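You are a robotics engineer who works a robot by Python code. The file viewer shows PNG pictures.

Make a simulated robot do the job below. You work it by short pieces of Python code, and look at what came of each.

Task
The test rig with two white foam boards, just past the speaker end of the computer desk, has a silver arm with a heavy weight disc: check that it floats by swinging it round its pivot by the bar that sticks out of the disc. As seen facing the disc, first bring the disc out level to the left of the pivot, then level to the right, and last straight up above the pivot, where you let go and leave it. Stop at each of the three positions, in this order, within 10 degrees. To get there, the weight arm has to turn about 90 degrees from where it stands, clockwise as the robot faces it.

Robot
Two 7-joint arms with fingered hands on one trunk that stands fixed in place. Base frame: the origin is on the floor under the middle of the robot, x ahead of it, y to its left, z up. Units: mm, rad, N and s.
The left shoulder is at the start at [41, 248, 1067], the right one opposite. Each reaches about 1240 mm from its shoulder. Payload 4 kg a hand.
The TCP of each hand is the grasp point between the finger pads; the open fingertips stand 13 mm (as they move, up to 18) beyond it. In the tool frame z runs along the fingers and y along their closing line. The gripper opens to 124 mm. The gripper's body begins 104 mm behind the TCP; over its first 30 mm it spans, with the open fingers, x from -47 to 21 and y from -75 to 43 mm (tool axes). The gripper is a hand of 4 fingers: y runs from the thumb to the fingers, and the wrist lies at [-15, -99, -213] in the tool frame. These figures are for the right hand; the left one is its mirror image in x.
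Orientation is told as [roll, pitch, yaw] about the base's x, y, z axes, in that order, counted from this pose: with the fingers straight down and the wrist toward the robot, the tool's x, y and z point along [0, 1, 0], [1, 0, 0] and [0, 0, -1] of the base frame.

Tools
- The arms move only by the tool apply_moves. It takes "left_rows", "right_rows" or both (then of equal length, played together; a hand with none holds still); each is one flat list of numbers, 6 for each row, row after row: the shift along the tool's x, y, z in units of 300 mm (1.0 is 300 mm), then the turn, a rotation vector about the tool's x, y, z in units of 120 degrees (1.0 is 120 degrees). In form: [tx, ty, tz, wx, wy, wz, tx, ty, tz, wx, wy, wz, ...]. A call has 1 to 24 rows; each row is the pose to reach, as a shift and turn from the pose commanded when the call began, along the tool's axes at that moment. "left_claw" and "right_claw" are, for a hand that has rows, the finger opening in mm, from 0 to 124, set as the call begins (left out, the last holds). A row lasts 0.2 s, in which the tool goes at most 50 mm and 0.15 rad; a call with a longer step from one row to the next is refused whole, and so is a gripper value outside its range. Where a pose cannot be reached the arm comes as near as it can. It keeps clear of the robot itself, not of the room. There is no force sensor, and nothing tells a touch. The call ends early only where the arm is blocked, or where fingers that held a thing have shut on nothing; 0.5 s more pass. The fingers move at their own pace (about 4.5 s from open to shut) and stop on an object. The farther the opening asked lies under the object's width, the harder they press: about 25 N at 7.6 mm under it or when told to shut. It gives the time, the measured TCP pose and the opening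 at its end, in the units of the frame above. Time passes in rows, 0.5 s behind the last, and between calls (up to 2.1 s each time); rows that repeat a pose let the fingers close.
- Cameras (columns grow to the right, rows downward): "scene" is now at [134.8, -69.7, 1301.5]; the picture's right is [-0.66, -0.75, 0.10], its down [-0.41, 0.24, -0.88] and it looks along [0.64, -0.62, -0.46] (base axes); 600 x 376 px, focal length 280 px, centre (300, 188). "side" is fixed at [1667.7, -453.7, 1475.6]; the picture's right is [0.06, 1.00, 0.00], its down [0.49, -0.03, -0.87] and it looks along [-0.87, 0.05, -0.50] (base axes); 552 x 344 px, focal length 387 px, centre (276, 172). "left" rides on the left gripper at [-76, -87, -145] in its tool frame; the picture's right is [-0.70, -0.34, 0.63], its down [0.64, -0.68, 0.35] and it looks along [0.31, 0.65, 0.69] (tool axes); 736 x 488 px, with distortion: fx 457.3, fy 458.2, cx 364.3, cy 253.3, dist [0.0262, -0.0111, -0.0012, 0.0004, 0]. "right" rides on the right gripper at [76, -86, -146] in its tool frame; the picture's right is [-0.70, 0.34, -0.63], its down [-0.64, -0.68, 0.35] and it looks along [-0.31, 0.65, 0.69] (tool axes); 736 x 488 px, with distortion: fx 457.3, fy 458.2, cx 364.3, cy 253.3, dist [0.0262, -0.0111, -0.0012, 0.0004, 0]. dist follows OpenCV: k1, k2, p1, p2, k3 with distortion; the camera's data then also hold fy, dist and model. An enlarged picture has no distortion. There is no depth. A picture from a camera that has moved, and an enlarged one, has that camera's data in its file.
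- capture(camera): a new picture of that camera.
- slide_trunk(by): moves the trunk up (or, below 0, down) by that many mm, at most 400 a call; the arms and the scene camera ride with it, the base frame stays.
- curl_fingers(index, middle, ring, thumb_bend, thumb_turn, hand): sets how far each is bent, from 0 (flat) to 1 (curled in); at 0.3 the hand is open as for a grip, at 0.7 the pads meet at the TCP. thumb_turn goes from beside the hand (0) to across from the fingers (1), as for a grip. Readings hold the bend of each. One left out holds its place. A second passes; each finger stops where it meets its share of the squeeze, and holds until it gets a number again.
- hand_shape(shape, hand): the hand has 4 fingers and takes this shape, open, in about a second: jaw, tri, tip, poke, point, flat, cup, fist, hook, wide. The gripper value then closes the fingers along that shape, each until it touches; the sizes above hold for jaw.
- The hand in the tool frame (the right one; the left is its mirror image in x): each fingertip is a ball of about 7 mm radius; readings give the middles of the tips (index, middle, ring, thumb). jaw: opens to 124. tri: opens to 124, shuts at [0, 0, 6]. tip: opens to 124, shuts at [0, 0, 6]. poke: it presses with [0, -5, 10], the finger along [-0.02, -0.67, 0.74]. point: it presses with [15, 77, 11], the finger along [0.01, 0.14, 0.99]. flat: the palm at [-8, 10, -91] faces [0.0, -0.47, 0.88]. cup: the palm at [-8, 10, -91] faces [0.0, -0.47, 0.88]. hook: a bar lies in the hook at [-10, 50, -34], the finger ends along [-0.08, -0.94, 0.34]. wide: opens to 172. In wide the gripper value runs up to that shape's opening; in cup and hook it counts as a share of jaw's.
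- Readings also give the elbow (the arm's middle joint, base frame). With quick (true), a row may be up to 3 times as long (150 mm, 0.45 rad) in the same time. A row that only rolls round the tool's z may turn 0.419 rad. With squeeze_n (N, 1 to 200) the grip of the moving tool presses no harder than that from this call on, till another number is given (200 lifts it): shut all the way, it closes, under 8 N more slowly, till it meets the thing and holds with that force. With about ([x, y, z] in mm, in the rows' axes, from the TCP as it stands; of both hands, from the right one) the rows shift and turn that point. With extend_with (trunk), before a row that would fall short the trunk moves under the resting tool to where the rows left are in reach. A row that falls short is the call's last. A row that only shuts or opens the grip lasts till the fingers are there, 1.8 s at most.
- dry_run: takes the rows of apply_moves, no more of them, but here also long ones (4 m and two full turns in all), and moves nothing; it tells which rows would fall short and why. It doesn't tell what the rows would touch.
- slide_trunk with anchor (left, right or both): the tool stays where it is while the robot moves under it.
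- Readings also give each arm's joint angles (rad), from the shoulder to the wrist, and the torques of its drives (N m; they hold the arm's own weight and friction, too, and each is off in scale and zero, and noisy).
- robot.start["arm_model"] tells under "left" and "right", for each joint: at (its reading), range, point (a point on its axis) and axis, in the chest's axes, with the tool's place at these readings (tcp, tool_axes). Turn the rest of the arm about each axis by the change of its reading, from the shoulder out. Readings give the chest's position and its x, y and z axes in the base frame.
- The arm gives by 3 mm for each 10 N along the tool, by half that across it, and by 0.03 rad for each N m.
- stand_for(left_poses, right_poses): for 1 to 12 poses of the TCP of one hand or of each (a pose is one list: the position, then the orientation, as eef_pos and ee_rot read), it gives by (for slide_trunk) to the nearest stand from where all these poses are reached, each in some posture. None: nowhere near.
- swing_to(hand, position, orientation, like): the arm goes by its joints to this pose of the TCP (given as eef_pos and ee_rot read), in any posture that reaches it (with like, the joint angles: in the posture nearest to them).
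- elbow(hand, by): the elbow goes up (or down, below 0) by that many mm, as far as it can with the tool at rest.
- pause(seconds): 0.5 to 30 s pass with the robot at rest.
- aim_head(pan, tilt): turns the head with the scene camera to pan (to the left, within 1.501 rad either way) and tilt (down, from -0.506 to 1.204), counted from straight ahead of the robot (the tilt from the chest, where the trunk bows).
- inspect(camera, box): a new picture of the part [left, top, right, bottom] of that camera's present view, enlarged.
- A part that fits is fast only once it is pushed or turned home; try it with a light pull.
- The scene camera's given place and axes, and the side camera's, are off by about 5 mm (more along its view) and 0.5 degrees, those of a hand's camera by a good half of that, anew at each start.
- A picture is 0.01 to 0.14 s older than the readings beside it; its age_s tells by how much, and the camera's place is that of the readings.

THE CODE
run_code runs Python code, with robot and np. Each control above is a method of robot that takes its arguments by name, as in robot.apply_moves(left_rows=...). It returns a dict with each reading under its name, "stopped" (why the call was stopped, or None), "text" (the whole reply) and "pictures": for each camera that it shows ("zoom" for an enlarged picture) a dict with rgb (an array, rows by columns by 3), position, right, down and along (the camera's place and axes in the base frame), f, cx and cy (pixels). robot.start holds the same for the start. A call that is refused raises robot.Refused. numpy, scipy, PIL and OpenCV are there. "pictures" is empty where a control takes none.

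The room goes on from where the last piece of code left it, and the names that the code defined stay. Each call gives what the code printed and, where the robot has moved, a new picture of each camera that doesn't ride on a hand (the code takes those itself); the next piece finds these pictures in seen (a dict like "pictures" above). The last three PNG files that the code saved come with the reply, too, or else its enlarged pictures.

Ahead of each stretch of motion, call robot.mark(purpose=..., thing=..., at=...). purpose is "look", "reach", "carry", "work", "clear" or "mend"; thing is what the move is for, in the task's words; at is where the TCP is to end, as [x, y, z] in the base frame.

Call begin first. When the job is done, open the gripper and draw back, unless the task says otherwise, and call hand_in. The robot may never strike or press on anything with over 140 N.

Request:
begin()

```text
The code runs in /workdir/runs/start0.
time: 0.0
left_eef_pos: [811.0, -52.8, 1272.0]
left_ee_rot: [0.001, 0.001, 0.001]
left_finger_gap: 123.6
left_shape: jaw
left_bend: [0.3, 0.3, 0.3, 0.3, 0.98]
left_fingertips: [[-7.3, 68.7, 5.2], [9.0, 68.5, 4.6], [26.0, 70.2, -0.3], [-0.1, -69.0, 0.9]]
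left_joint angles: [1.852, 0.117, -0.827, 1.312, 0.838, -1.984, 0.836]
left_joint torques: [43.02, 0.43, 7.78, 1.57, -0.63, 0.2, 0.29]
left_elbow: [551.2, 282.7, 1157.4]
right_eef_pos: [583.9, -654.4, 1180.8]
right_ee_rot: [0.001, 0.002, 0.001]
right_finger_gap: 123.8
right_shape: jaw
right_bend: [0.3, 0.3, 0.3, 0.3, 0.98]
right_fingertips: [[7.8, 69.2, 5.5], [-9.2, 69.0, 5.0], [-25.5, 69.9, 0.7], [-0.6, -70.0, 1.4]]
right_joint angles: [0.365, 1.817, 0.244, 1.773, 1.751, -1.335, 0.262]
right_joint torques: [14.52, 34.17, 8.99, -2.42, -0.01, 0.7, 0.06]
right_elbow: [45.5, -748.9, 1208.8]
trunk travel left (down, up): [-230.0, 248.0]
chest position: [4.8, -4.4, 1071.2]
chest axes: [[0.9883, 0.0009, -0.1524], [-0.0002, 1.0, 0.0044], [0.1524, -0.0043, 0.9883]]
head pan, tilt: [-0.728, 0.367]
at 0 s; pictures: scene, side
```

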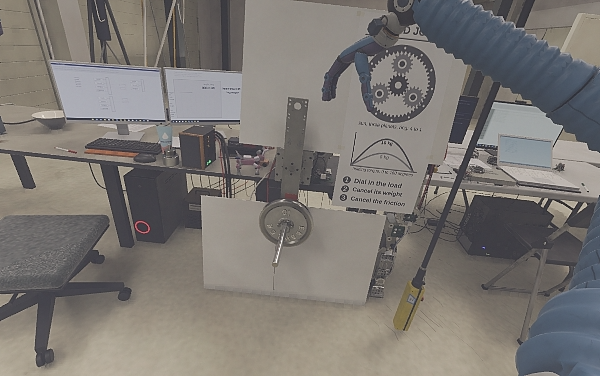

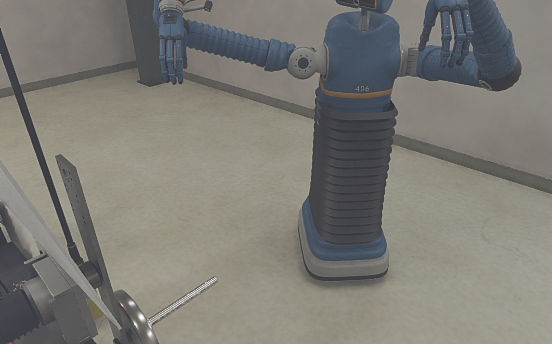

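```python
import json
from PIL import Image
S=robot.start
print({k:v for k,v in S.items() if k not in('pictures','text')})
for c,p in S['pictures'].items(): print(c,{k:v for k,v in p.items() if k!='rgb'})
z1=robot.inspect(camera='scene',box=[220,85,370,285])
z2=robot.inspect(camera='side',box=[0,140,240,344])
for z in (z1,z2):
    for c,p in z['pictures'].items(): print(c,p['rgb'].shape,{k:v for k,v in p.items() if k!='rgb'})
```

```text
{'stopped': None, 'time': 0.0, 'left_eef_pos': [811.0, -52.8, 1272.0], 'left_ee_rot': [0.001, 0.001, 0.001], 'left_finger_gap': 123.6, 'left_shape': 'jaw', 'left_bend': [0.3, 0.3, 0.3, 0.3, 0.98], 'left_fingertips': [[-7.3, 68.7, 5.2], [9.0, 68.5, 4.6], [26.0, 70.2, -0.3], [-0.1, -69.0, 0.9]], 'left_joint angles': [1.852, 0.117, -0.827, 1.312, 0.838, -1.984, 0.836], 'left_joint torques': [43.02, 0.43, 7.78, 1.57, -0.63, 0.2, 0.29], 'left_elbow': [551.2, 282.7, 1157.4], 'right_eef_pos': [583.9, -654.4, 1180.8], 'right_ee_rot': [0.001, 0.002, 0.001], 'right_finger_gap': 123.8, 'right_shape': 'jaw', 'right_bend': [0.3, 0.3, 0.3, 0.3, 0.98], 'right_fingertips': [[7.8, 69.2, 5.5], [-9.2, 69.0, 5.0], [-25.5, 69.9, 0.7], [-0.6, -70.0, 1.4]], 'right_joint angles': [0.365, 1.817, 0.244, 1.773, 1.751, -1.335, 0.262], 'right_joint torques': [14.52, 34.17, 8.99, -2.42, -0.01, 0.7, 0.06], 'right_elbow': [45.5, -748.9, 1208.8], 'trunk travel left (down, up)': [-230.0, 248.0], 'chest position': [4.8, -4.4, 1071.2], 'chest axes': [[0.9883, 0.0009, -0.1524], [-0.0002, 1.0, 0.0044], [0.1524, -0.0043, 0.9883]], 'head pan, tilt': [-0.728, 0.367], 'arm_model': {'left': {'at': [1.85162, 0.11711, -0.82676, 1.31301, 0.83741, -1.98444, 0.83601], 'range': [[-1.15192, 2.96706], [-0.40143, 2.56563], [-2.56563, 2.56563], [0.03491, 2.51327], [-2.86234, 2.86234], [-2.00713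, 2.00713], [-3.00197, 3.00197]], 'point': [[34.8, 167.4, 0.7], [34.8, 252.7, 0.3], [183.5, 271.0, 43.9], [526.4, 287.1, 170.3], [582.3, 194.6, 285.4], [627.2, -25.3, 522.4], [666.8, -25.6, 484.1]], 'axis': [[-0.0007, -1.0, 0.0043], [-0.2817, 0.0043, 0.9595], [-0.953, -0.1173, -0.2792], [0.2827, -0.6758, -0.6808], [-0.1377, 0.6738, -0.726], [-0.516, -0.6745, -0.528], [-0.7188, 0.0056, 0.6952]], 'slides': [False, False, False, False, False, False, False], 'tcp': [758.3, -41.9, 327.3], 'tool_axes': [[0.0003, 1.0, -0.0078], [0.9878, 0.001, 0.1556], [0.1556, -0.0078, -0.9878]]}, 'right': {'at': [0.36408, 1.81654, 0.24522, 1.77291, 1.75126, -1.33535, 0.26145], 'range': [[-1.15192, 2.96706], [-0.40143, 2.56563], [-2.56563, 2.56563], [0.03491, 2.51327], [-2.86234, 2.86234], [-2.00713, 2.00713], [-3.00197, 3.00197]], 'point': [[34.5, -158.1, 2.1], [34.5, -243.4, 2.5], [20.7, -394.5, 38.5], [18.5, -745.0, 143.4], [147.5, -740.2, 234.4], [415.5, -657.2, 401.3], [455.0, -657.6, 363.0]], 'axis': [[-0.0007, -1.0, 0.0043], [-0.9327, -0.0009, -0.3606], [-0.0883, -0.9689, 0.231], [-0.5656, 0.2397, 0.7891], [0.821, 0.2542, 0.5112], [0.1783, -0.9648, 0.1934], [0.7189, -0.0065, -0.6951]], 'slides': [False, False, False, False, False, False, False], 'tcp': [546.6, -644.0, 206.0], 'tool_axes': [[0.0015, 1.0, -0.0078], [0.9878, -0.0002, 0.1558], [0.1558, -0.0079, -0.9878]]}}}
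scene {'position': array([ 134.8,  -69.7, 1301.5]), 'right': array([-0.6567, -0.7478,  0.098 ]), 'down': array([-0.4065,  0.2414, -0.8812]), 'along': array([ 0.6353, -0.6185, -0.4625]), 'f': 280.3, 'cx': 300.0, 'cy': 188.0, 'age_s': 0.038}
right {'position': array([ 496.6, -578.4, 1327. ]), 'right': array([ 0.338 , -0.6962,  0.6332]), 'down': array([-0.6812, -0.6453, -0.3458]), 'along': array([ 0.6494, -0.3144, -0.6924]), 'f': 457.3, 'cx': 364.3, 'cy': 253.3, 'fy': 458.2, 'dist': array([ 0.0262, -0.0111, -0.0012,  0.0004,  0.    ]), 'model': 'radial', 'age_s': 0.044}
left {'position': array([ 723.6, -130.4, 1417. ]), 'right': array([-0.3354, -0.6974, -0.6333]), 'down': array([-0.6827,  0.6432, -0.3467]), 'along': array([ 0.6491,  0.3161, -0.6919]), 'f': 457.3, 'cx': 364.3, 'cy': 253.3, 'fy': 458.2, 'dist': array([ 0.0262, -0.0111, -0.0012,  0.0004,  0.    ]), 'model': 'radial', 'age_s': 0.037}
side {'position': array([1667.7, -453.7, 1475.6]), 'right': array([0.0598, 0.9982, 0.    ]), 'down': array([ 0.4944, -0.0296, -0.8687]), 'along': array([-0.8672,  0.0519, -0.4953]), 'f': 387.1, 'cx': 276.0, 'cy': 172.0, 'age_s': 0.087}
zoom (376, 600, 3) {'position': array([ 134.8,  -69.7, 1301.5]), 'right': array([-0.6567, -0.7478,  0.098 ]), 'down': array([-0.4065,  0.2414, -0.8812]), 'along': array([ 0.6353, -0.6185, -0.4625]), 'f': 527.0, 'cx': 309.4, 'cy': 193.6, 'age_s': 0.038}
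zoom (344, 552, 3) {'position': array([1667.7, -453.7, 1475.6]), 'right': array([0.0598, 0.9982, 0.    ]), 'down': array([ 0.4944, -0.0296, -0.8687]), 'along': array([-0.8672,  0.0519, -0.4953]), 'f': 652.8, 'cx': 465.4, 'cy': 54.0, 'age_s': 0.087}
at 0 s; pictures: 002_zoom.png, 003_zoom.png
```

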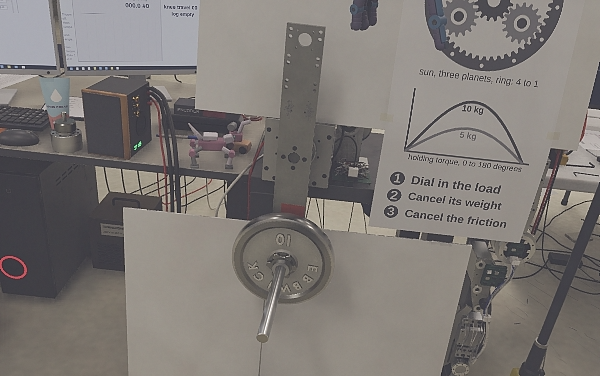

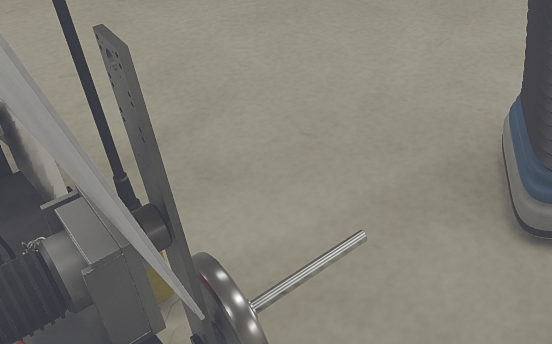

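```python
def zoom(cam,box,name=None,scale=2):
    p=robot.inspect(camera=cam,box=box)['pictures']['zoom']
    if name:
        im=Image.fromarray(p['rgb']); im=im.resize((im.width*scale,im.height*scale),Image.LANCZOS); im.save(name)
    return p
za=zoom('scene',[235,195,355,270],'a.png')
zb=zoom('scene',[215,90,375,190],'b.png')
zc=zoom('side',[105,269,225,344],'c.png')
for p in (za,zb,zc): print({k:v for k,v in p.items() if k in('f','cx','cy')})
```

```text
{'f': 1401.7, 'cx': 325.0, 'cy': -34.5}
{'f': 1051.2, 'cx': 318.8, 'cy': 368.0}
{'f': 1775.7, 'cx': 785.1, 'cy': -444.9}
at 0 s; pictures: a.png, b.png, c.png
```

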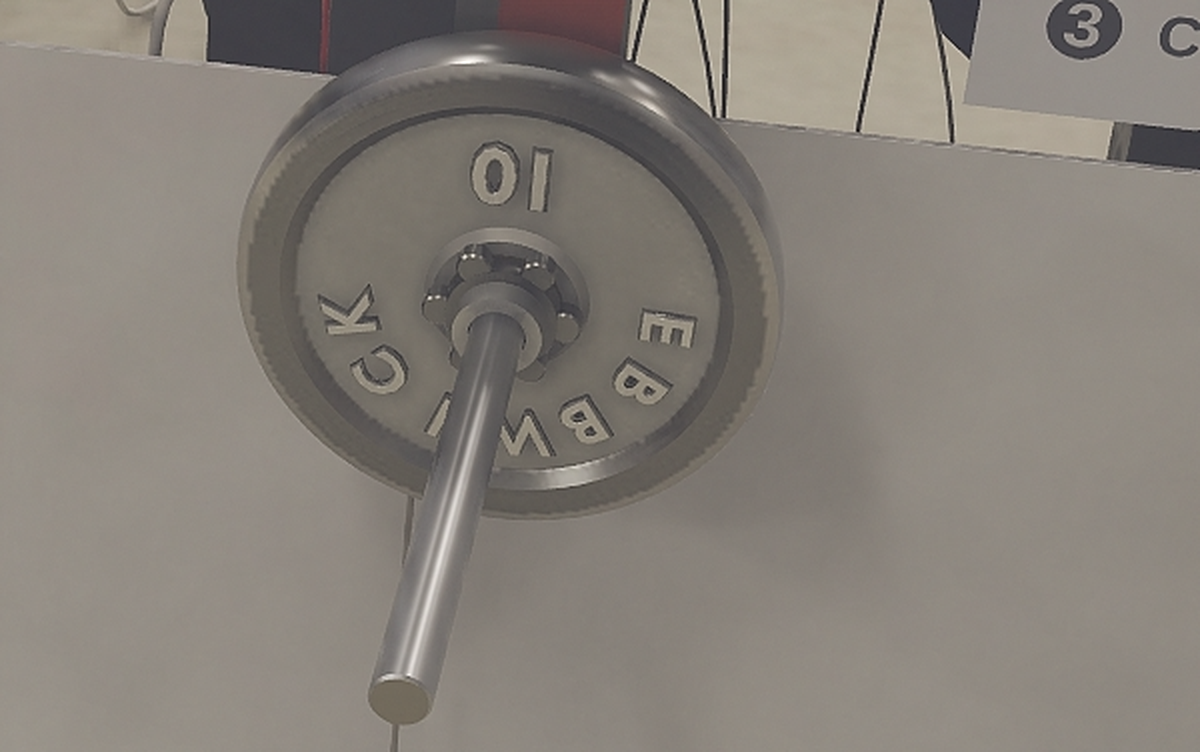

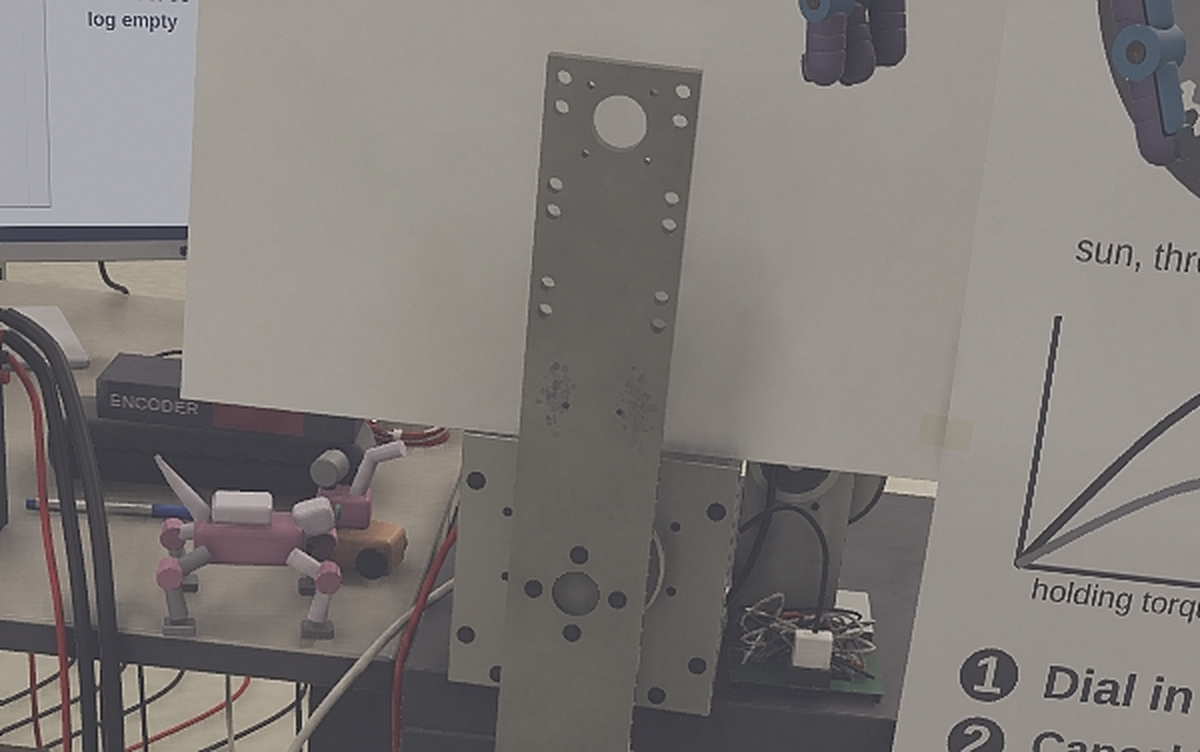

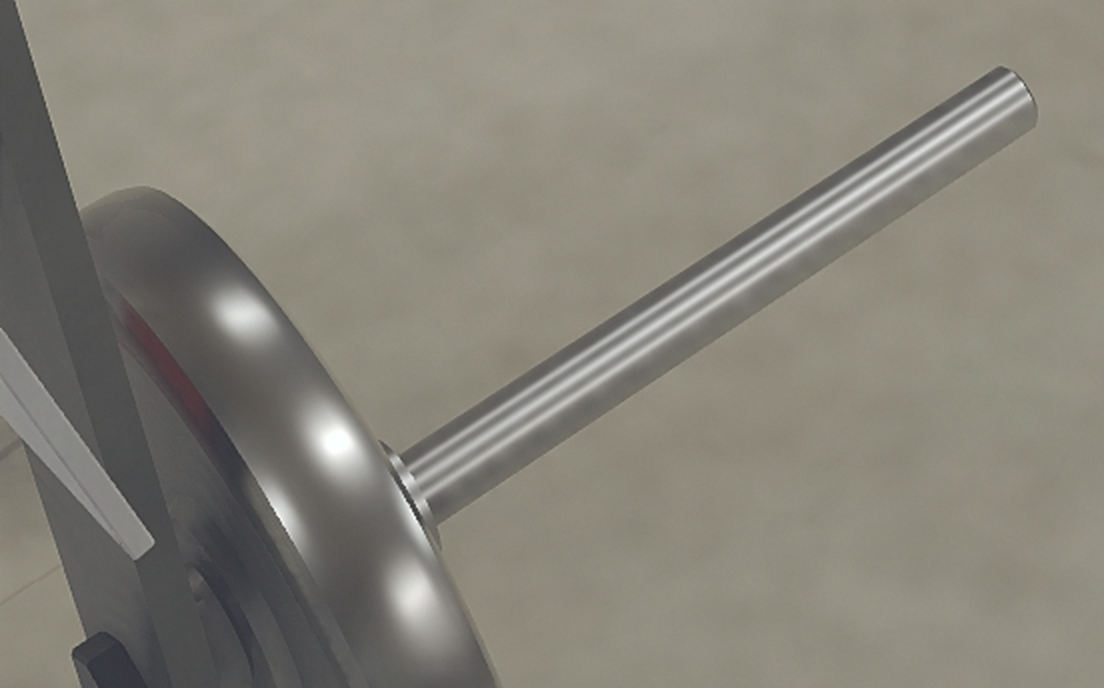

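```python
import cv2
def ray(p,u,v,s=1):
    u=u/s; v=v/s
    if 'dist' in p and p.get('dist') is not None:
        K=np.array([[p['f'],0,p['cx']],[0,p['fy'],p['cy']],[0,0,1]])
        x,y=cv2.undistortPoints(np.array([[[u,v]]],float),K,np.array(p['dist']))[0,0]
    else: x=(u-p['cx'])/p['f']; y=(v-p['cy'])/p['f']
    d=np.array(p['along'])+x*np.array(p['right'])+y*np.array(p['down'])
    return np.array(p['position'],float), d/np.linalg.norm(d)
def tri(*rs):
    A=sum(np.eye(3)-np.outer(d,d) for o,d in rs); b=sum((np.eye(3)-np.outer(d,d))@o for o,d in rs)
    X=np.linalg.solve(A,b)
    return X,[round(float(np.linalg.norm(np.cross(X-o,d))),1) for o,d in rs]
def proj(p,X,s=1):
    d=np.array(X)-p['position']; z=d@p['along']
    return np.array([p['cx']+p['f']*(d@p['right'])/z,p['cy']+p['f']*(d@p['down'])/z])*s
np.set_printoptions(precision=3,suppress=True)
tip=tri(ray(za,399,702,2),ray(zc,1019,95,2)); root=tri(ray(za,496,337,2),ray(zc,416,491,2))
print(tip,root)
zd=zoom('side',[10,145,130,220],'a.png')
ze=zoom('side',[10,235,170,335],'b.png')
im=np.concatenate([S['pictures']['left']['rgb'],S['pictures']['right']['rgb']],1); Image.fromarray(im).save('c.png')
```

```text
(array([ 745.837, -586.476,  553.195]), [7.0, 7.0]) (array([ 905.065, -760.023,  554.528]), [7.7, 7.7])
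at 0 s; pictures: a.png, b.png, c.png
```

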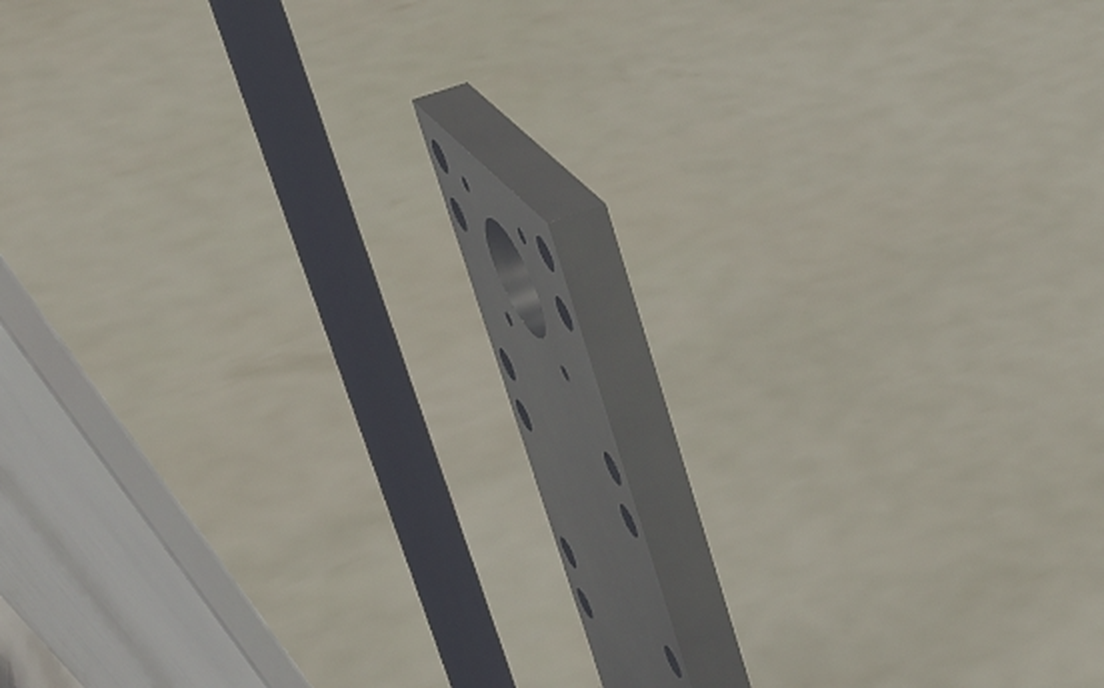

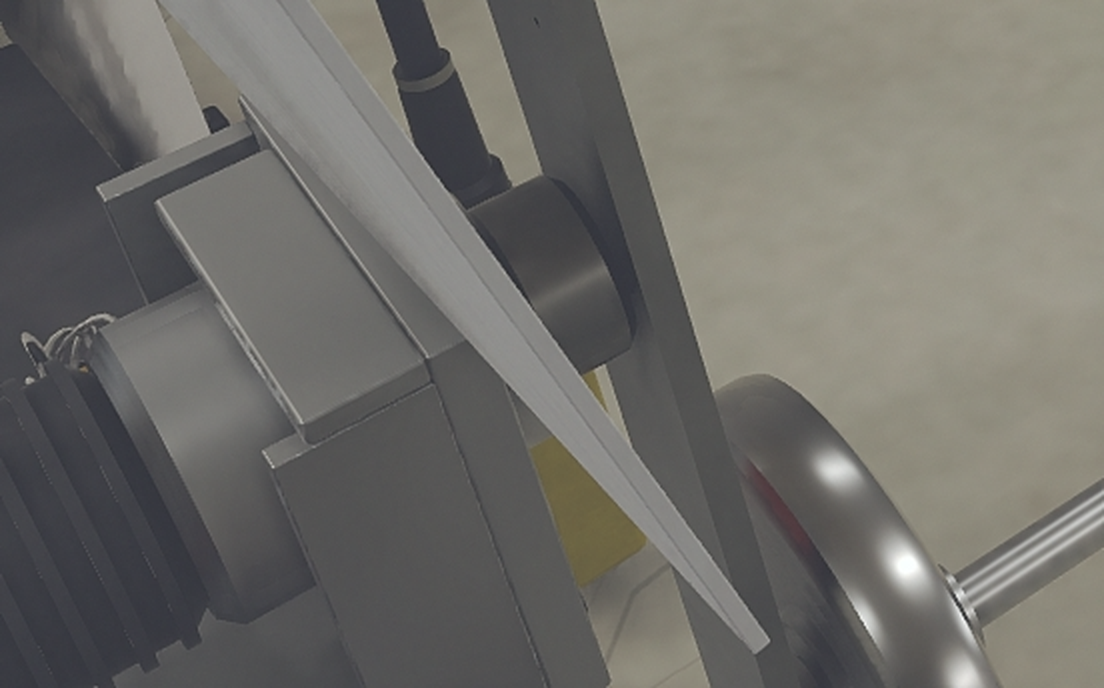

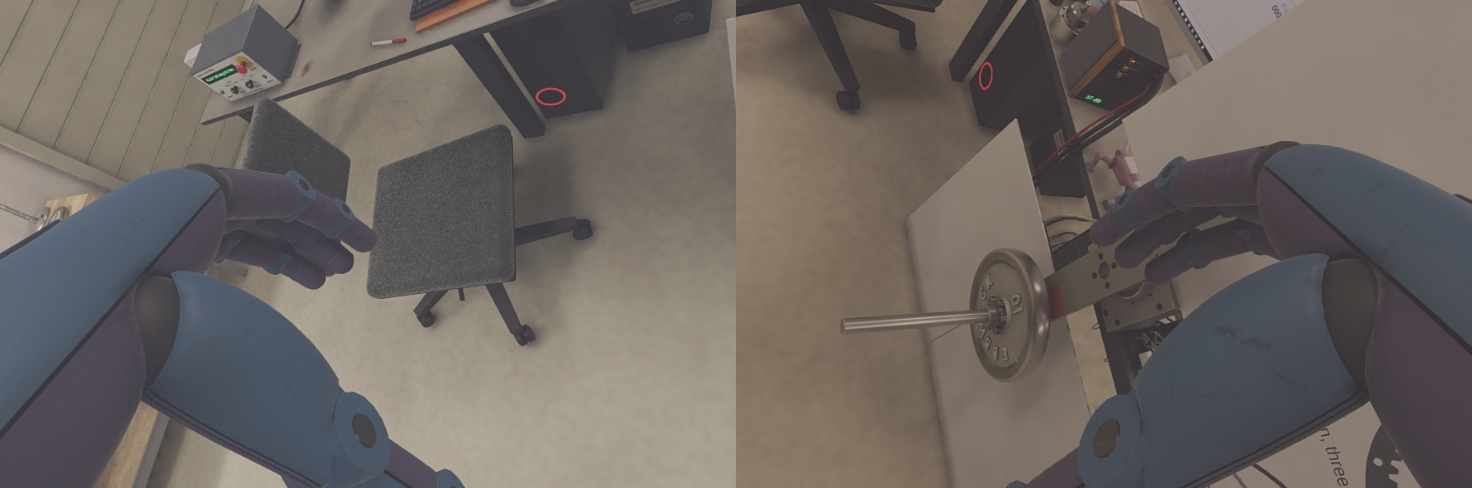

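```python
zf=zoom('right',[90,240,320,392],'a.png')
zg=zoom('right',[300,215,450,315],'b.png')
print(zf['rgb'].shape, {k:v for k,v in zf.items() if k!='rgb'})
```

```text
(486, 736, 3) {'position': array([ 496.6, -578.4, 1327. ]), 'right': array([ 0.338, -0.696,  0.633]), 'down': array([-0.681, -0.645, -0.346]), 'along': array([ 0.649, -0.314, -0.692]), 'f': 1467.8, 'cx': 875.9, 'cy': 42.5, 'age_s': 0.044}
at 0 s; pictures: a.png, b.png
```

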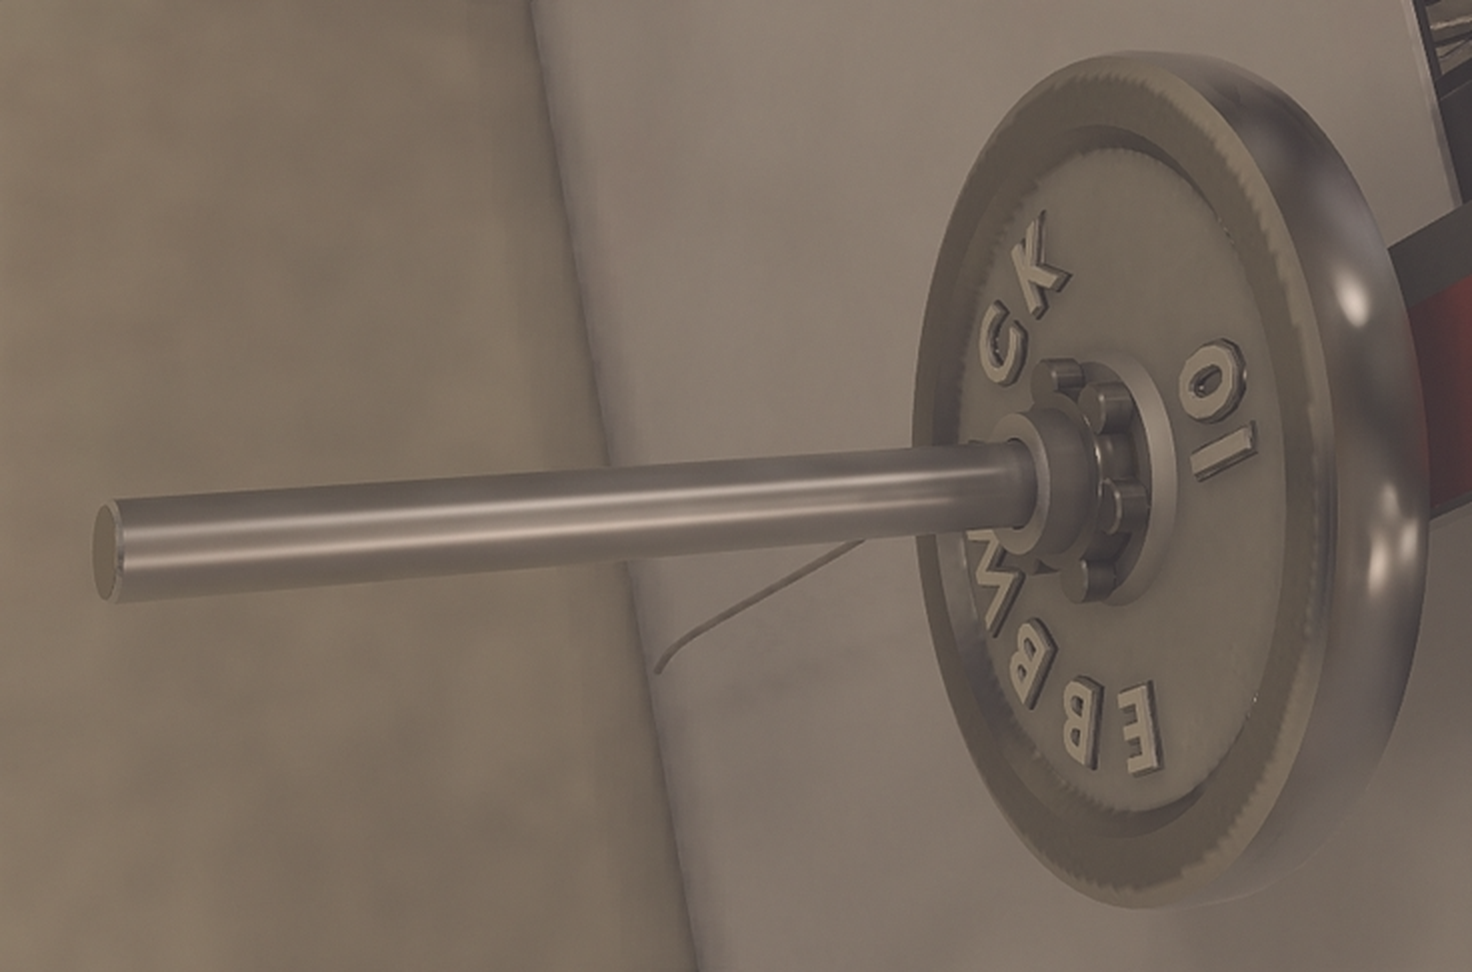

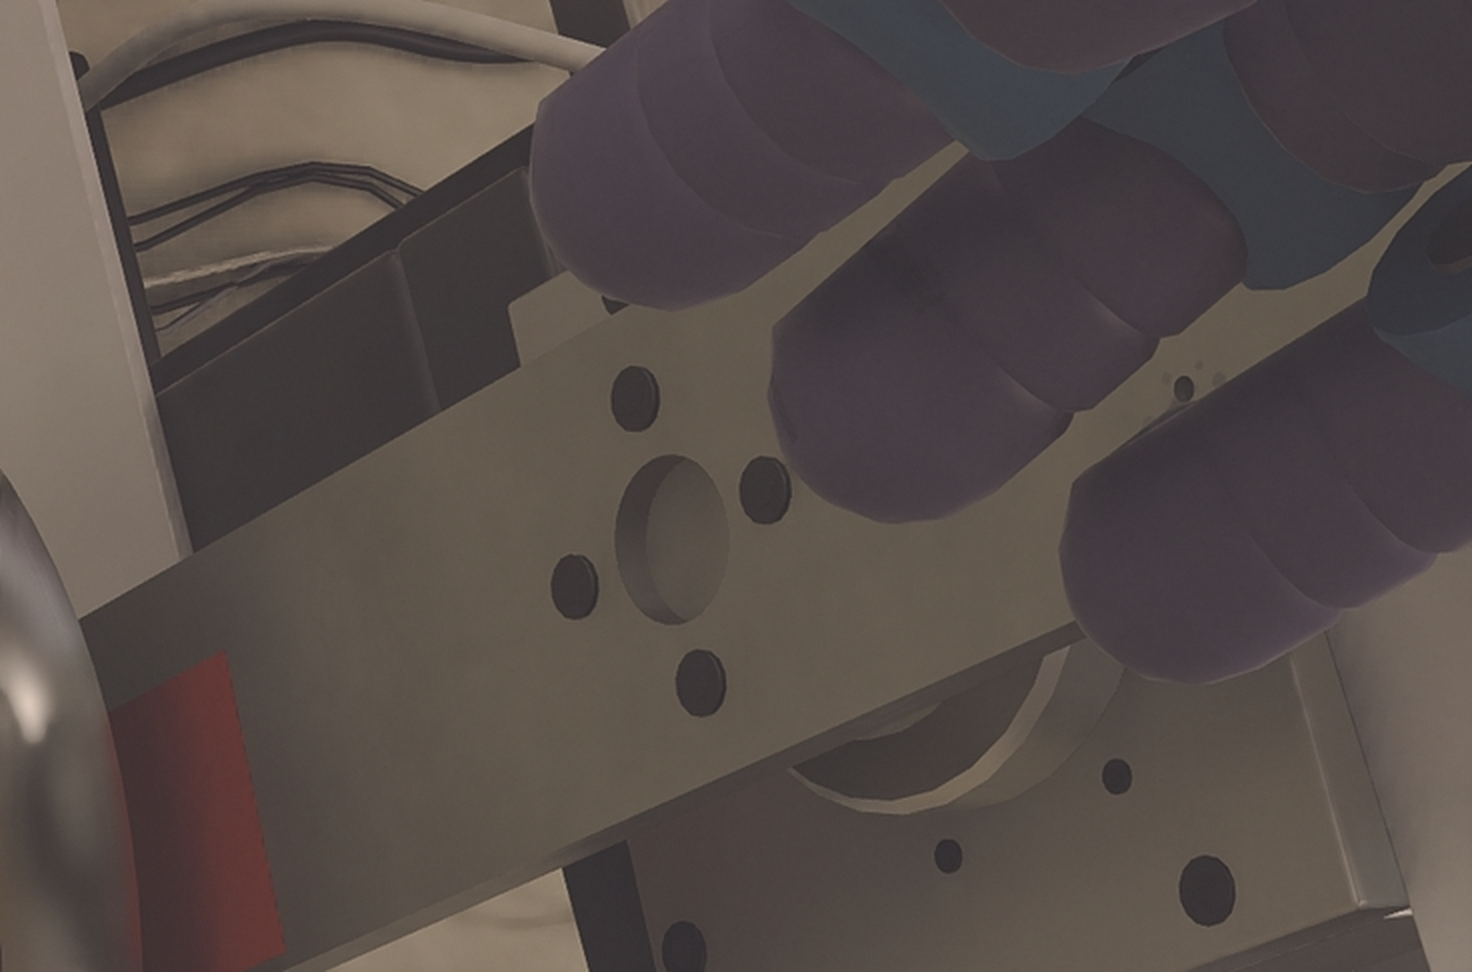

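```python
from scipy.optimize import least_squares
from scipy.spatial.transform import Rotation as Rot
obs={
'tip':[('s',za,399,702),('d',zc,1019,95),('r',zf,107,552)],
'root':[('s',za,496,337),('r',zf,1014,484),('d',zc,414,492)],
'piv':[('s',zb,576,593),('r',zg,672,540)],
'sl':[('s',zb,533,589),('r',zg,635,399)],
'st':[('s',zb,579,554),('r',zg,765,490)],
'sr':[('s',zb,617,600),('r',zg,701,683)],
'sb':[('s',zb,572,633),('r',zg,575,587)],
'h1':[('s',zb,717,511),('r',zg,1207,890)],
'h2':[('s',zb,675,527),('r',zg,1116,776)],
'h3':[('s',zb,565,406),('r',zg,1184,388)],
'tl':[('s',zb,549,54),('d',zd,607,206)],
'tr':[('s',zb,703,71),('d',zd,467,83)],
'bl':[('s',zb,181,398),('d',ze,770,641)],
}
for k,o in obs.items(): print(k,tri(*[ray(p,u,v,2) for c,p,u,v in o]))
def bundle(obs,cams,sig,extra=None):
    names=list(obs)
    X0=np.concatenate([tri(*[ray(p,u,v,2) for c,p,u,v in obs[k]])[0] for k in names])
    def corr(p,e):
        Rc=np.stack([p['right'],p['down'],p['along']],1)
        R2=Rc@Rot.from_rotvec(e[3:]).as_matrix()
        q=dict(p); q['position']=p['position']+Rc@e[:3]; q['right'],q['down'],q['along']=R2.T
        return q
    def f(x):
        E={c:x[6*i:6*i+6] for i,c in enumerate(cams)}; P=dict(zip(names,x[6*len(cams):].reshape(-1,3)))
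        r=[]
        for c in cams: r+=list(E[c]/sig[c])
        for k in names:
            for c,p,u,v in obs[k]: r+=list((proj(corr(p,E[c]),P[k],2)-[u,v])/2.0)
        if extra: r+=extra(P)
        return np.array(r)
    s=least_squares(f,np.concatenate([np.zeros(6*len(cams)),X0]),x_scale='jac')
    x=s.x
    return {c:x[6*i:6*i+6] for i,c in enumerate(cams)},dict(zip(names,x[6*len(cams):].reshape(-1,3))),s,corr
a=np.radians(0.4)
sig={'s':np.array([4,4,7,a,a,a]),'d':np.array([4,4,7,a,a,a]),'r':np.array([4,4,7,a,a,a])*0.55}
def extra(P):
    n=P['root']-P['tip']; n/=np.linalg.norm(n)
    return [(P['tip'][2]-P['root'][2])/0.5,(P['tl']-P['piv'])@n/1,(P['tr']-P['piv'])@n/1,(P['h3']-P['piv'])@n/1]
E,P,s,corr=bundle(obs,['s','d','r'],sig,extra)
print(E,s.cost)
n=P['root']-P['tip']; print(np.linalg.norm(n)); n[2]=0; n/=np.linalg.norm(n); L=np.cross([0,0,1],n); U=np.array([0,0,1.])
print(n,np.degrees(np.arctan2(n[1],n[0])),L)
for k in P: d=P[k]-P['piv']; print(k,P[k],np.array([d@n,d@L,d[2]]))
```

```text
tip (array([ 745.322, -590.641,  551.354]), [10.2, 4.7, 6.9])
root (array([ 904.449, -765.74 ,  552.784]), [12.0, 8.4, 4.8])
piv (array([ 982.509, -839.459,  792.372]), [6.5, 6.5])
sl (array([1002.382, -822.361,  790.721]), [6.3, 6.3])
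st (array([ 982.482, -838.893,  817.573]), [6.5, 6.5])
sr (array([ 963.493, -855.987,  791.837]), [6.9, 6.9])
sb (array([ 982.009, -838.851,  766.489]), [6.6, 6.6])
h1 (array([ 974.008, -942.565,  828.67 ]), [7.2, 7.2])
h2 (array([ 993.648, -927.367,  813.545]), [7.2, 7.2])
h3 (array([1008.162, -857.197,  890.742]), [20.3, 20.3])
tl (array([ 997.141, -795.338, 1110.069]), [5.8, 5.8])
tr (array([ 937.806, -848.651, 1110.711]), [5.3, 5.3])
bl (array([1186.585, -696.151,  879.073]), [9.7, 9.7])
{'s': array([14.874,  2.058,  5.106,  0.005,  0.003,  0.014]), 'd': array([-3.928, -0.644, -8.594,  0.   , -0.   , -0.004]), 'r': array([-2.681, -4.559,  0.564, -0.005,  0.001, -0.003])} 256.46402244492947
237.90886682183256
[ 0.67  -0.742  0.   ] -47.92310369980715 [ 0.742  0.67  -0.   ]
tip [ 743.224 -596.486  552.3  ] [-322.141   -3.541 -254.779]
root [ 902.653 -773.073  552.114] [ -84.232   -3.541 -254.965]
piv [ 961.727 -833.221  807.079] [0. 0. 0.]
sl [ 971.814 -811.558  814.883] [-9.32  22.004  7.804]
st [ 952.838 -827.25   840.496] [-10.389  -2.596  33.417]
sr [ 936.861 -845.308  813.587] [ -7.692 -26.556   6.508]
sb [ 954.419 -828.741  789.578] [ -8.223  -2.423 -17.501]
h1 [ 946.606 -928.062  849.175] [ 60.262 -74.779  42.096]
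h2 [ 964.295 -912.782  835.584] [ 60.775 -51.41   28.505]
h3 [ 955.181 -842.446  918.086] [  2.46  -11.041 111.008]
tl [ 985.223 -812.067 1108.858] [  0.043  31.616 301.779]
tr [ 925.49  -865.892 1109.349] [ -0.034 -48.791 302.27 ]
bl [1183.726 -711.262  878.75 ] [ 58.243 246.506  71.671]
at 0 s; pictures: none, as the robot has not moved
```

```python
print(tri(ray(zb,619,412,2),ray(zg,1184,388,2)))
obs['h3']=[('s',zb,619,412),('r',zg,1184,388)]
del obs['h3']
def extra(P):
    n=P['root']-P['tip']; n/=np.linalg.norm(n)
    return [(P['tip'][2]-P['root'][2])/0.5,(P['tl']-P['piv'])@n/1,(P['tr']-P['piv'])@n/1]
E,P,s,corr=bundle(obs,['s','d','r'],sig,extra)
print(E,s.cost, s.fun)
n=P['root']-P['tip']; print(np.linalg.norm(n)); n[2]=0; n/=np.linalg.norm(n); L=np.cross([0,0,1],n); U=np.array([0,0,1.])
print(n,np.degrees(np.arctan2(n[1],n[0])),L)
for k in P: d=P[k]-P['piv']; print(k,P[k],np.array([d@n,d@L,d[2]]))
zh=zoom('scene',[150,0,500,220],'a.png')
zi=zoom('scene',[170,150,530,376],'b.png')
```

```text
(array([ 976.076, -852.96 ,  905.27 ]), [6.1, 6.1])
{'s': array([ 3.192, -0.759,  4.315,  0.003,  0.012,  0.004]), 'd': array([ 2.774,  0.817, -1.428,  0.   , -0.003,  0.003]), 'r': array([-0.132, -0.139, -0.354,  0.   , -0.002,  0.003])} 4.283608701298052 [ 0.798 -0.19   0.616  0.442  1.65   0.576  0.693  0.204 -0.204  0.035
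 -0.419  0.375 -0.06  -0.063 -0.092  0.047 -0.542  0.772  0.09  -0.053
  0.237 -0.474  0.225 -0.135  0.111 -0.066 -0.747 -0.039 -0.544  0.326
 -0.436  0.543  0.263  0.047 -0.117 -0.074 -0.005  0.039  0.071  0.043
  0.003 -0.023  0.103  0.056  0.003 -0.033 -0.195 -0.112 -0.007  0.065
 -0.097 -0.048 -0.002  0.03   0.054  0.028  0.001 -0.017  0.034  0.026
  0.064 -0.03   0.076 -0.043  0.083  0.     0.449 -0.317  0.2    0.143
 -0.129  0.178  0.179]
236.71611153345623
[ 0.669 -0.744  0.   ] -48.034852951071386 [ 0.744  0.669 -0.   ]
tip [ 742.747 -594.747  554.419] [-317.918   -1.208 -258.031]
root [ 901.034 -770.757  554.483] [ -81.202   -1.208 -257.966]
piv [ 956.23  -830.327  812.449] [0. 0. 0.]
sl [ 973.565 -812.826  812.77 ] [-1.421 24.592  0.321]
st [ 954.213 -828.66   838.582] [-2.588 -0.385 26.133]
sr [ 936.958 -845.819  812.837] [ -1.368 -24.688   0.388]
sb [ 954.941 -829.241  788.557] [ -1.669  -0.232 -23.892]
h1 [ 944.895 -927.585  849.765] [ 64.737 -73.462  37.316]
h2 [ 963.401 -912.833  835.513] [ 66.143 -49.837  23.064]
tl [ 985.663 -803.989 1110.049] [  0.097  39.497 297.599]
tr [ 926.383 -857.301 1111.053] [  0.098 -40.229 298.604]
bl [1180.766 -706.701  878.898] [ 58.22  249.621  66.449]
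at 0 s; pictures: a.png, b.png
```

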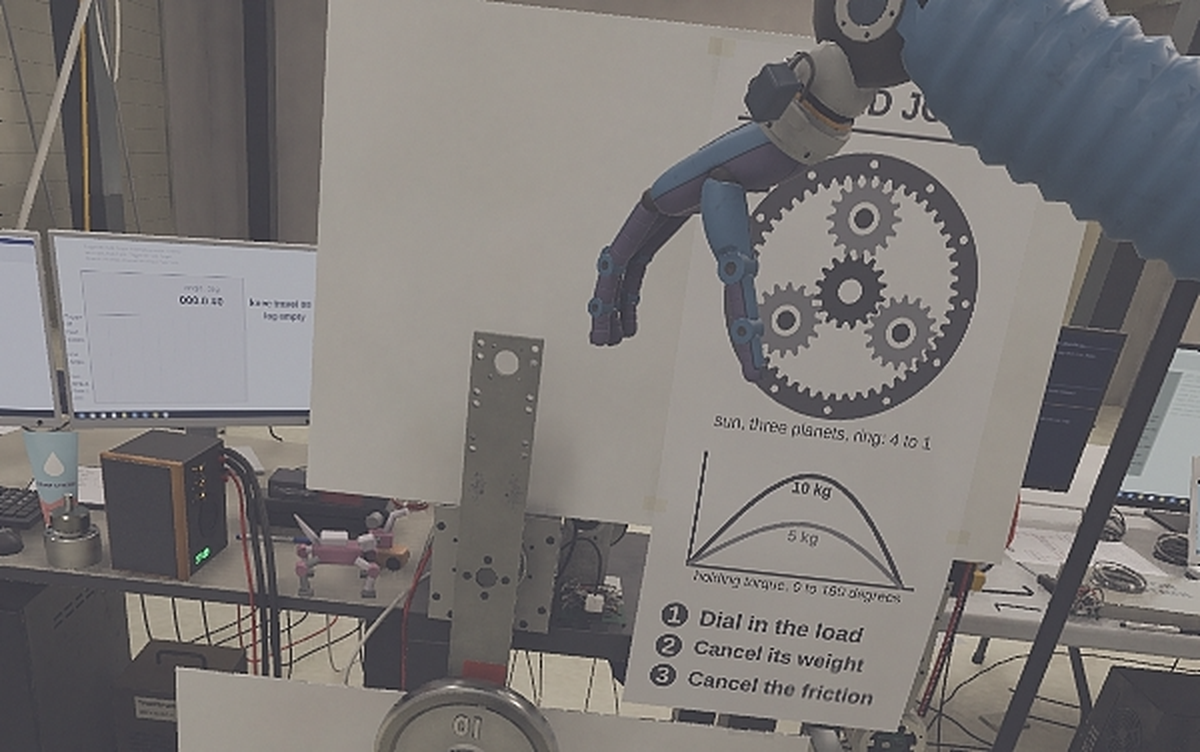

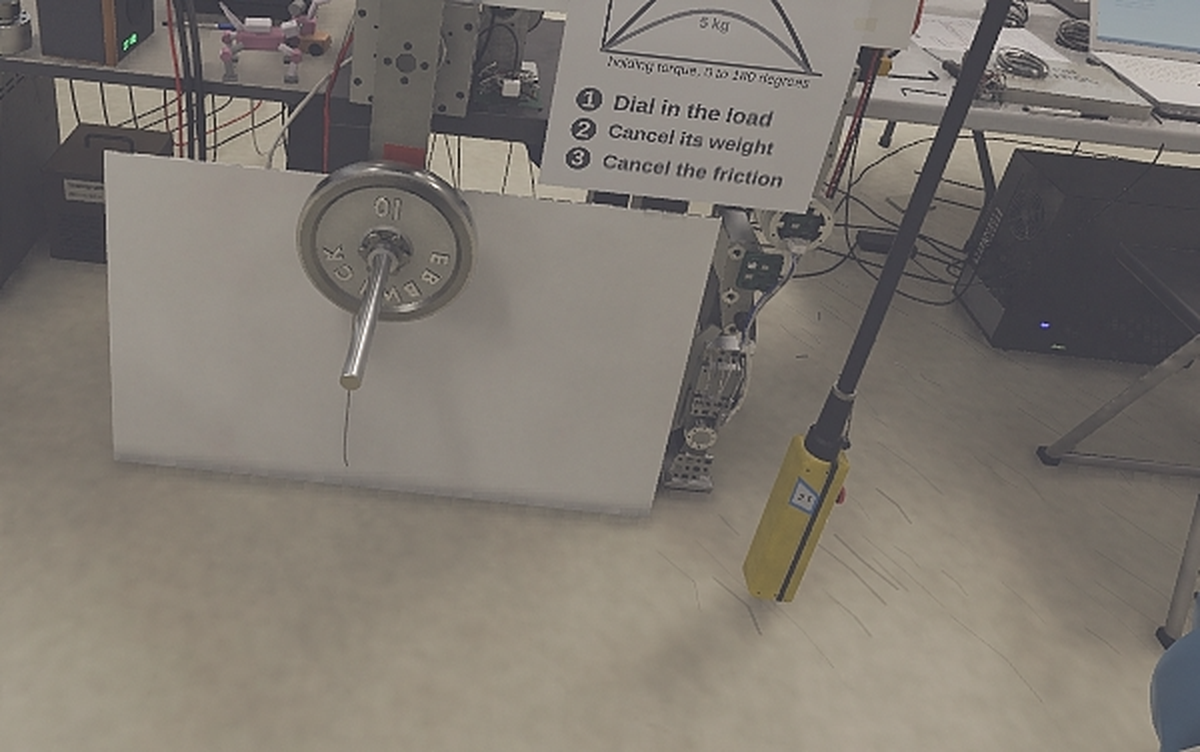

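```python
zj=zoom('scene',[155,65,251,125],'a.png')
zk=zoom('scene',[45,55,170,130],'b.png')
print('pendant collar',tri(ray(corr(zi,E['s']),843,395,2),ray(corr(ze,E['d']),424,78,2)))
# bar diameter
for p,w,X in ((zf,103,P['tip']),(za,64,P['tip'])):
    print(w/2/p['f']*((X-p['position'])@p['along']))
# cable line
def plane(p,a,b,s):
    o,d1=ray(p,*a,s); _,d2=ray(p,*b,s); nn=np.cross(d1,d2); return o,nn/np.linalg.norm(nn)
o,nn=plane(corr(S['pictures']['scene'],E['s']),(424,267),(526,10),1)
for uv in ((245,0),(482,688)):
    o2,d=ray(corr(zd,E['d']),*uv,2); print(o2+d*((o-o2)@nn)/(d@nn))
```

```text
pendant collar (array([  418.063, -1205.006,   446.097]), [1.9, 1.9])
24.557850379759945
24.11917468182037
[  419.201 -1205.711   899.591]
[  418.28  -1205.89    579.172]
at 0 s; pictures: a.png, b.png
```

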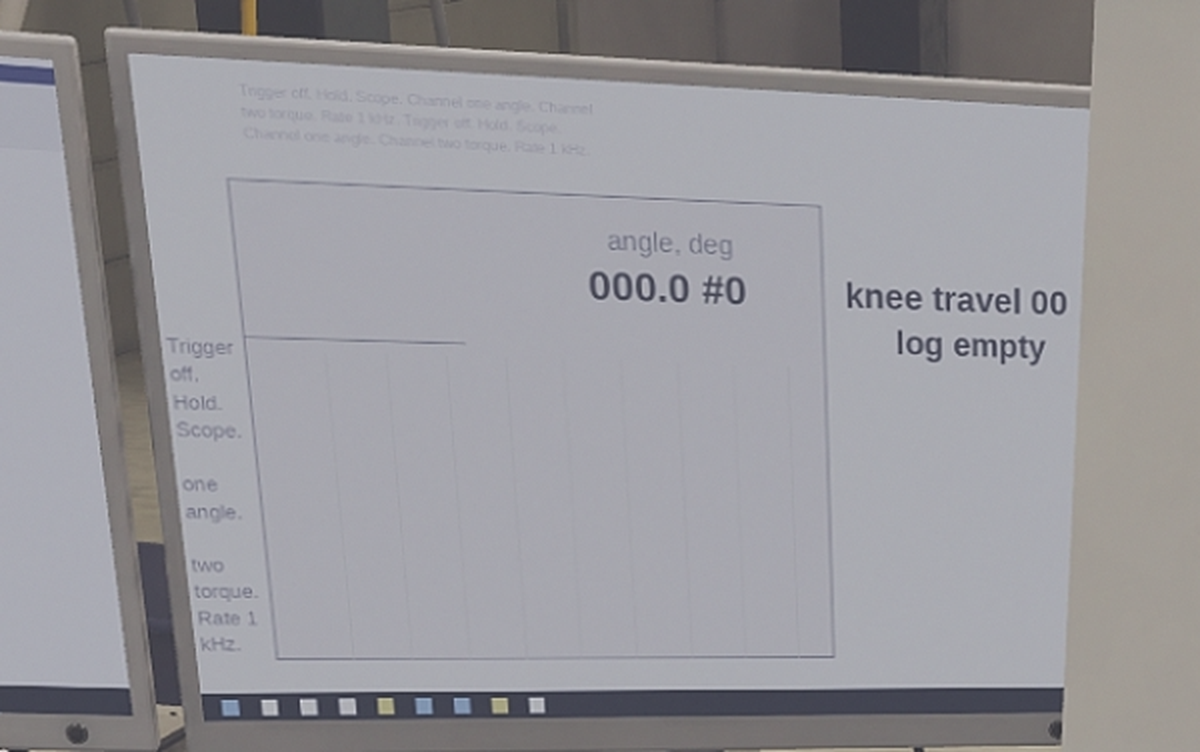

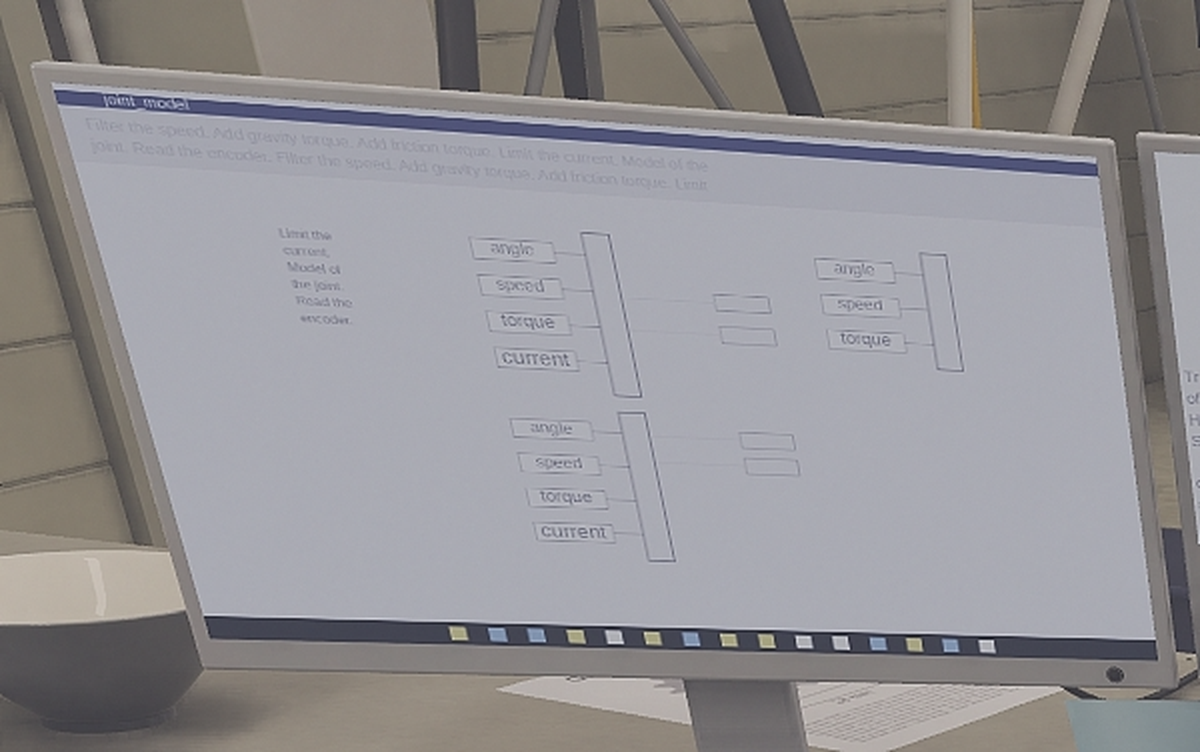

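```python
R0=np.array([[0,1,0],[1,0,0],[0,0,-1.]]).T
def Rof(rpy): return Rot.from_euler('xyz',rpy).as_matrix()@R0
def rpyof(R): return Rot.from_matrix(R@R0.T).as_euler('xyz')
def pose(r,h='right'): return np.array(r[h+'_eef_pos']),Rof(r[h+'_ee_rot'])
def gridimg(p,T,R,x,name,s=2,ys=range(-100,141,20),zs=range(-160,21,20)):
    im=cv2.resize(p['rgb'],None,fx=s,fy=s,interpolation=cv2.INTER_CUBIC).copy()
    im=np.clip((im.astype(float)-30)*1.6,0,255).astype(np.uint8)
    for y in ys:
        for z in zs:
            u=proj(p,T+R@[x,y,z],s); cv2.circle(im,tuple(int(round(a)) for a in u),2,(255,0,0) if (y==0 or z==0) else (255,255,0),-1)
            if z==20: cv2.putText(im,str(y),(int(u[0])-12,int(u[1])+16),0,0.4,(255,0,0),1)
            if y==140: cv2.putText(im,str(z),(int(u[0])-36,int(u[1])),0,0.4,(255,0,0),1)
    Image.fromarray(im).save(name)
T,R=pose(S)
zl=zoom('scene',[275,0,455,120])
gridimg(corr(zl,E['s']),T,R,10,'a.png')
zm=zoom('side',[110,0,250,90],'b.png')
```

```text
at 0 s; pictures: a.png, b.png
```

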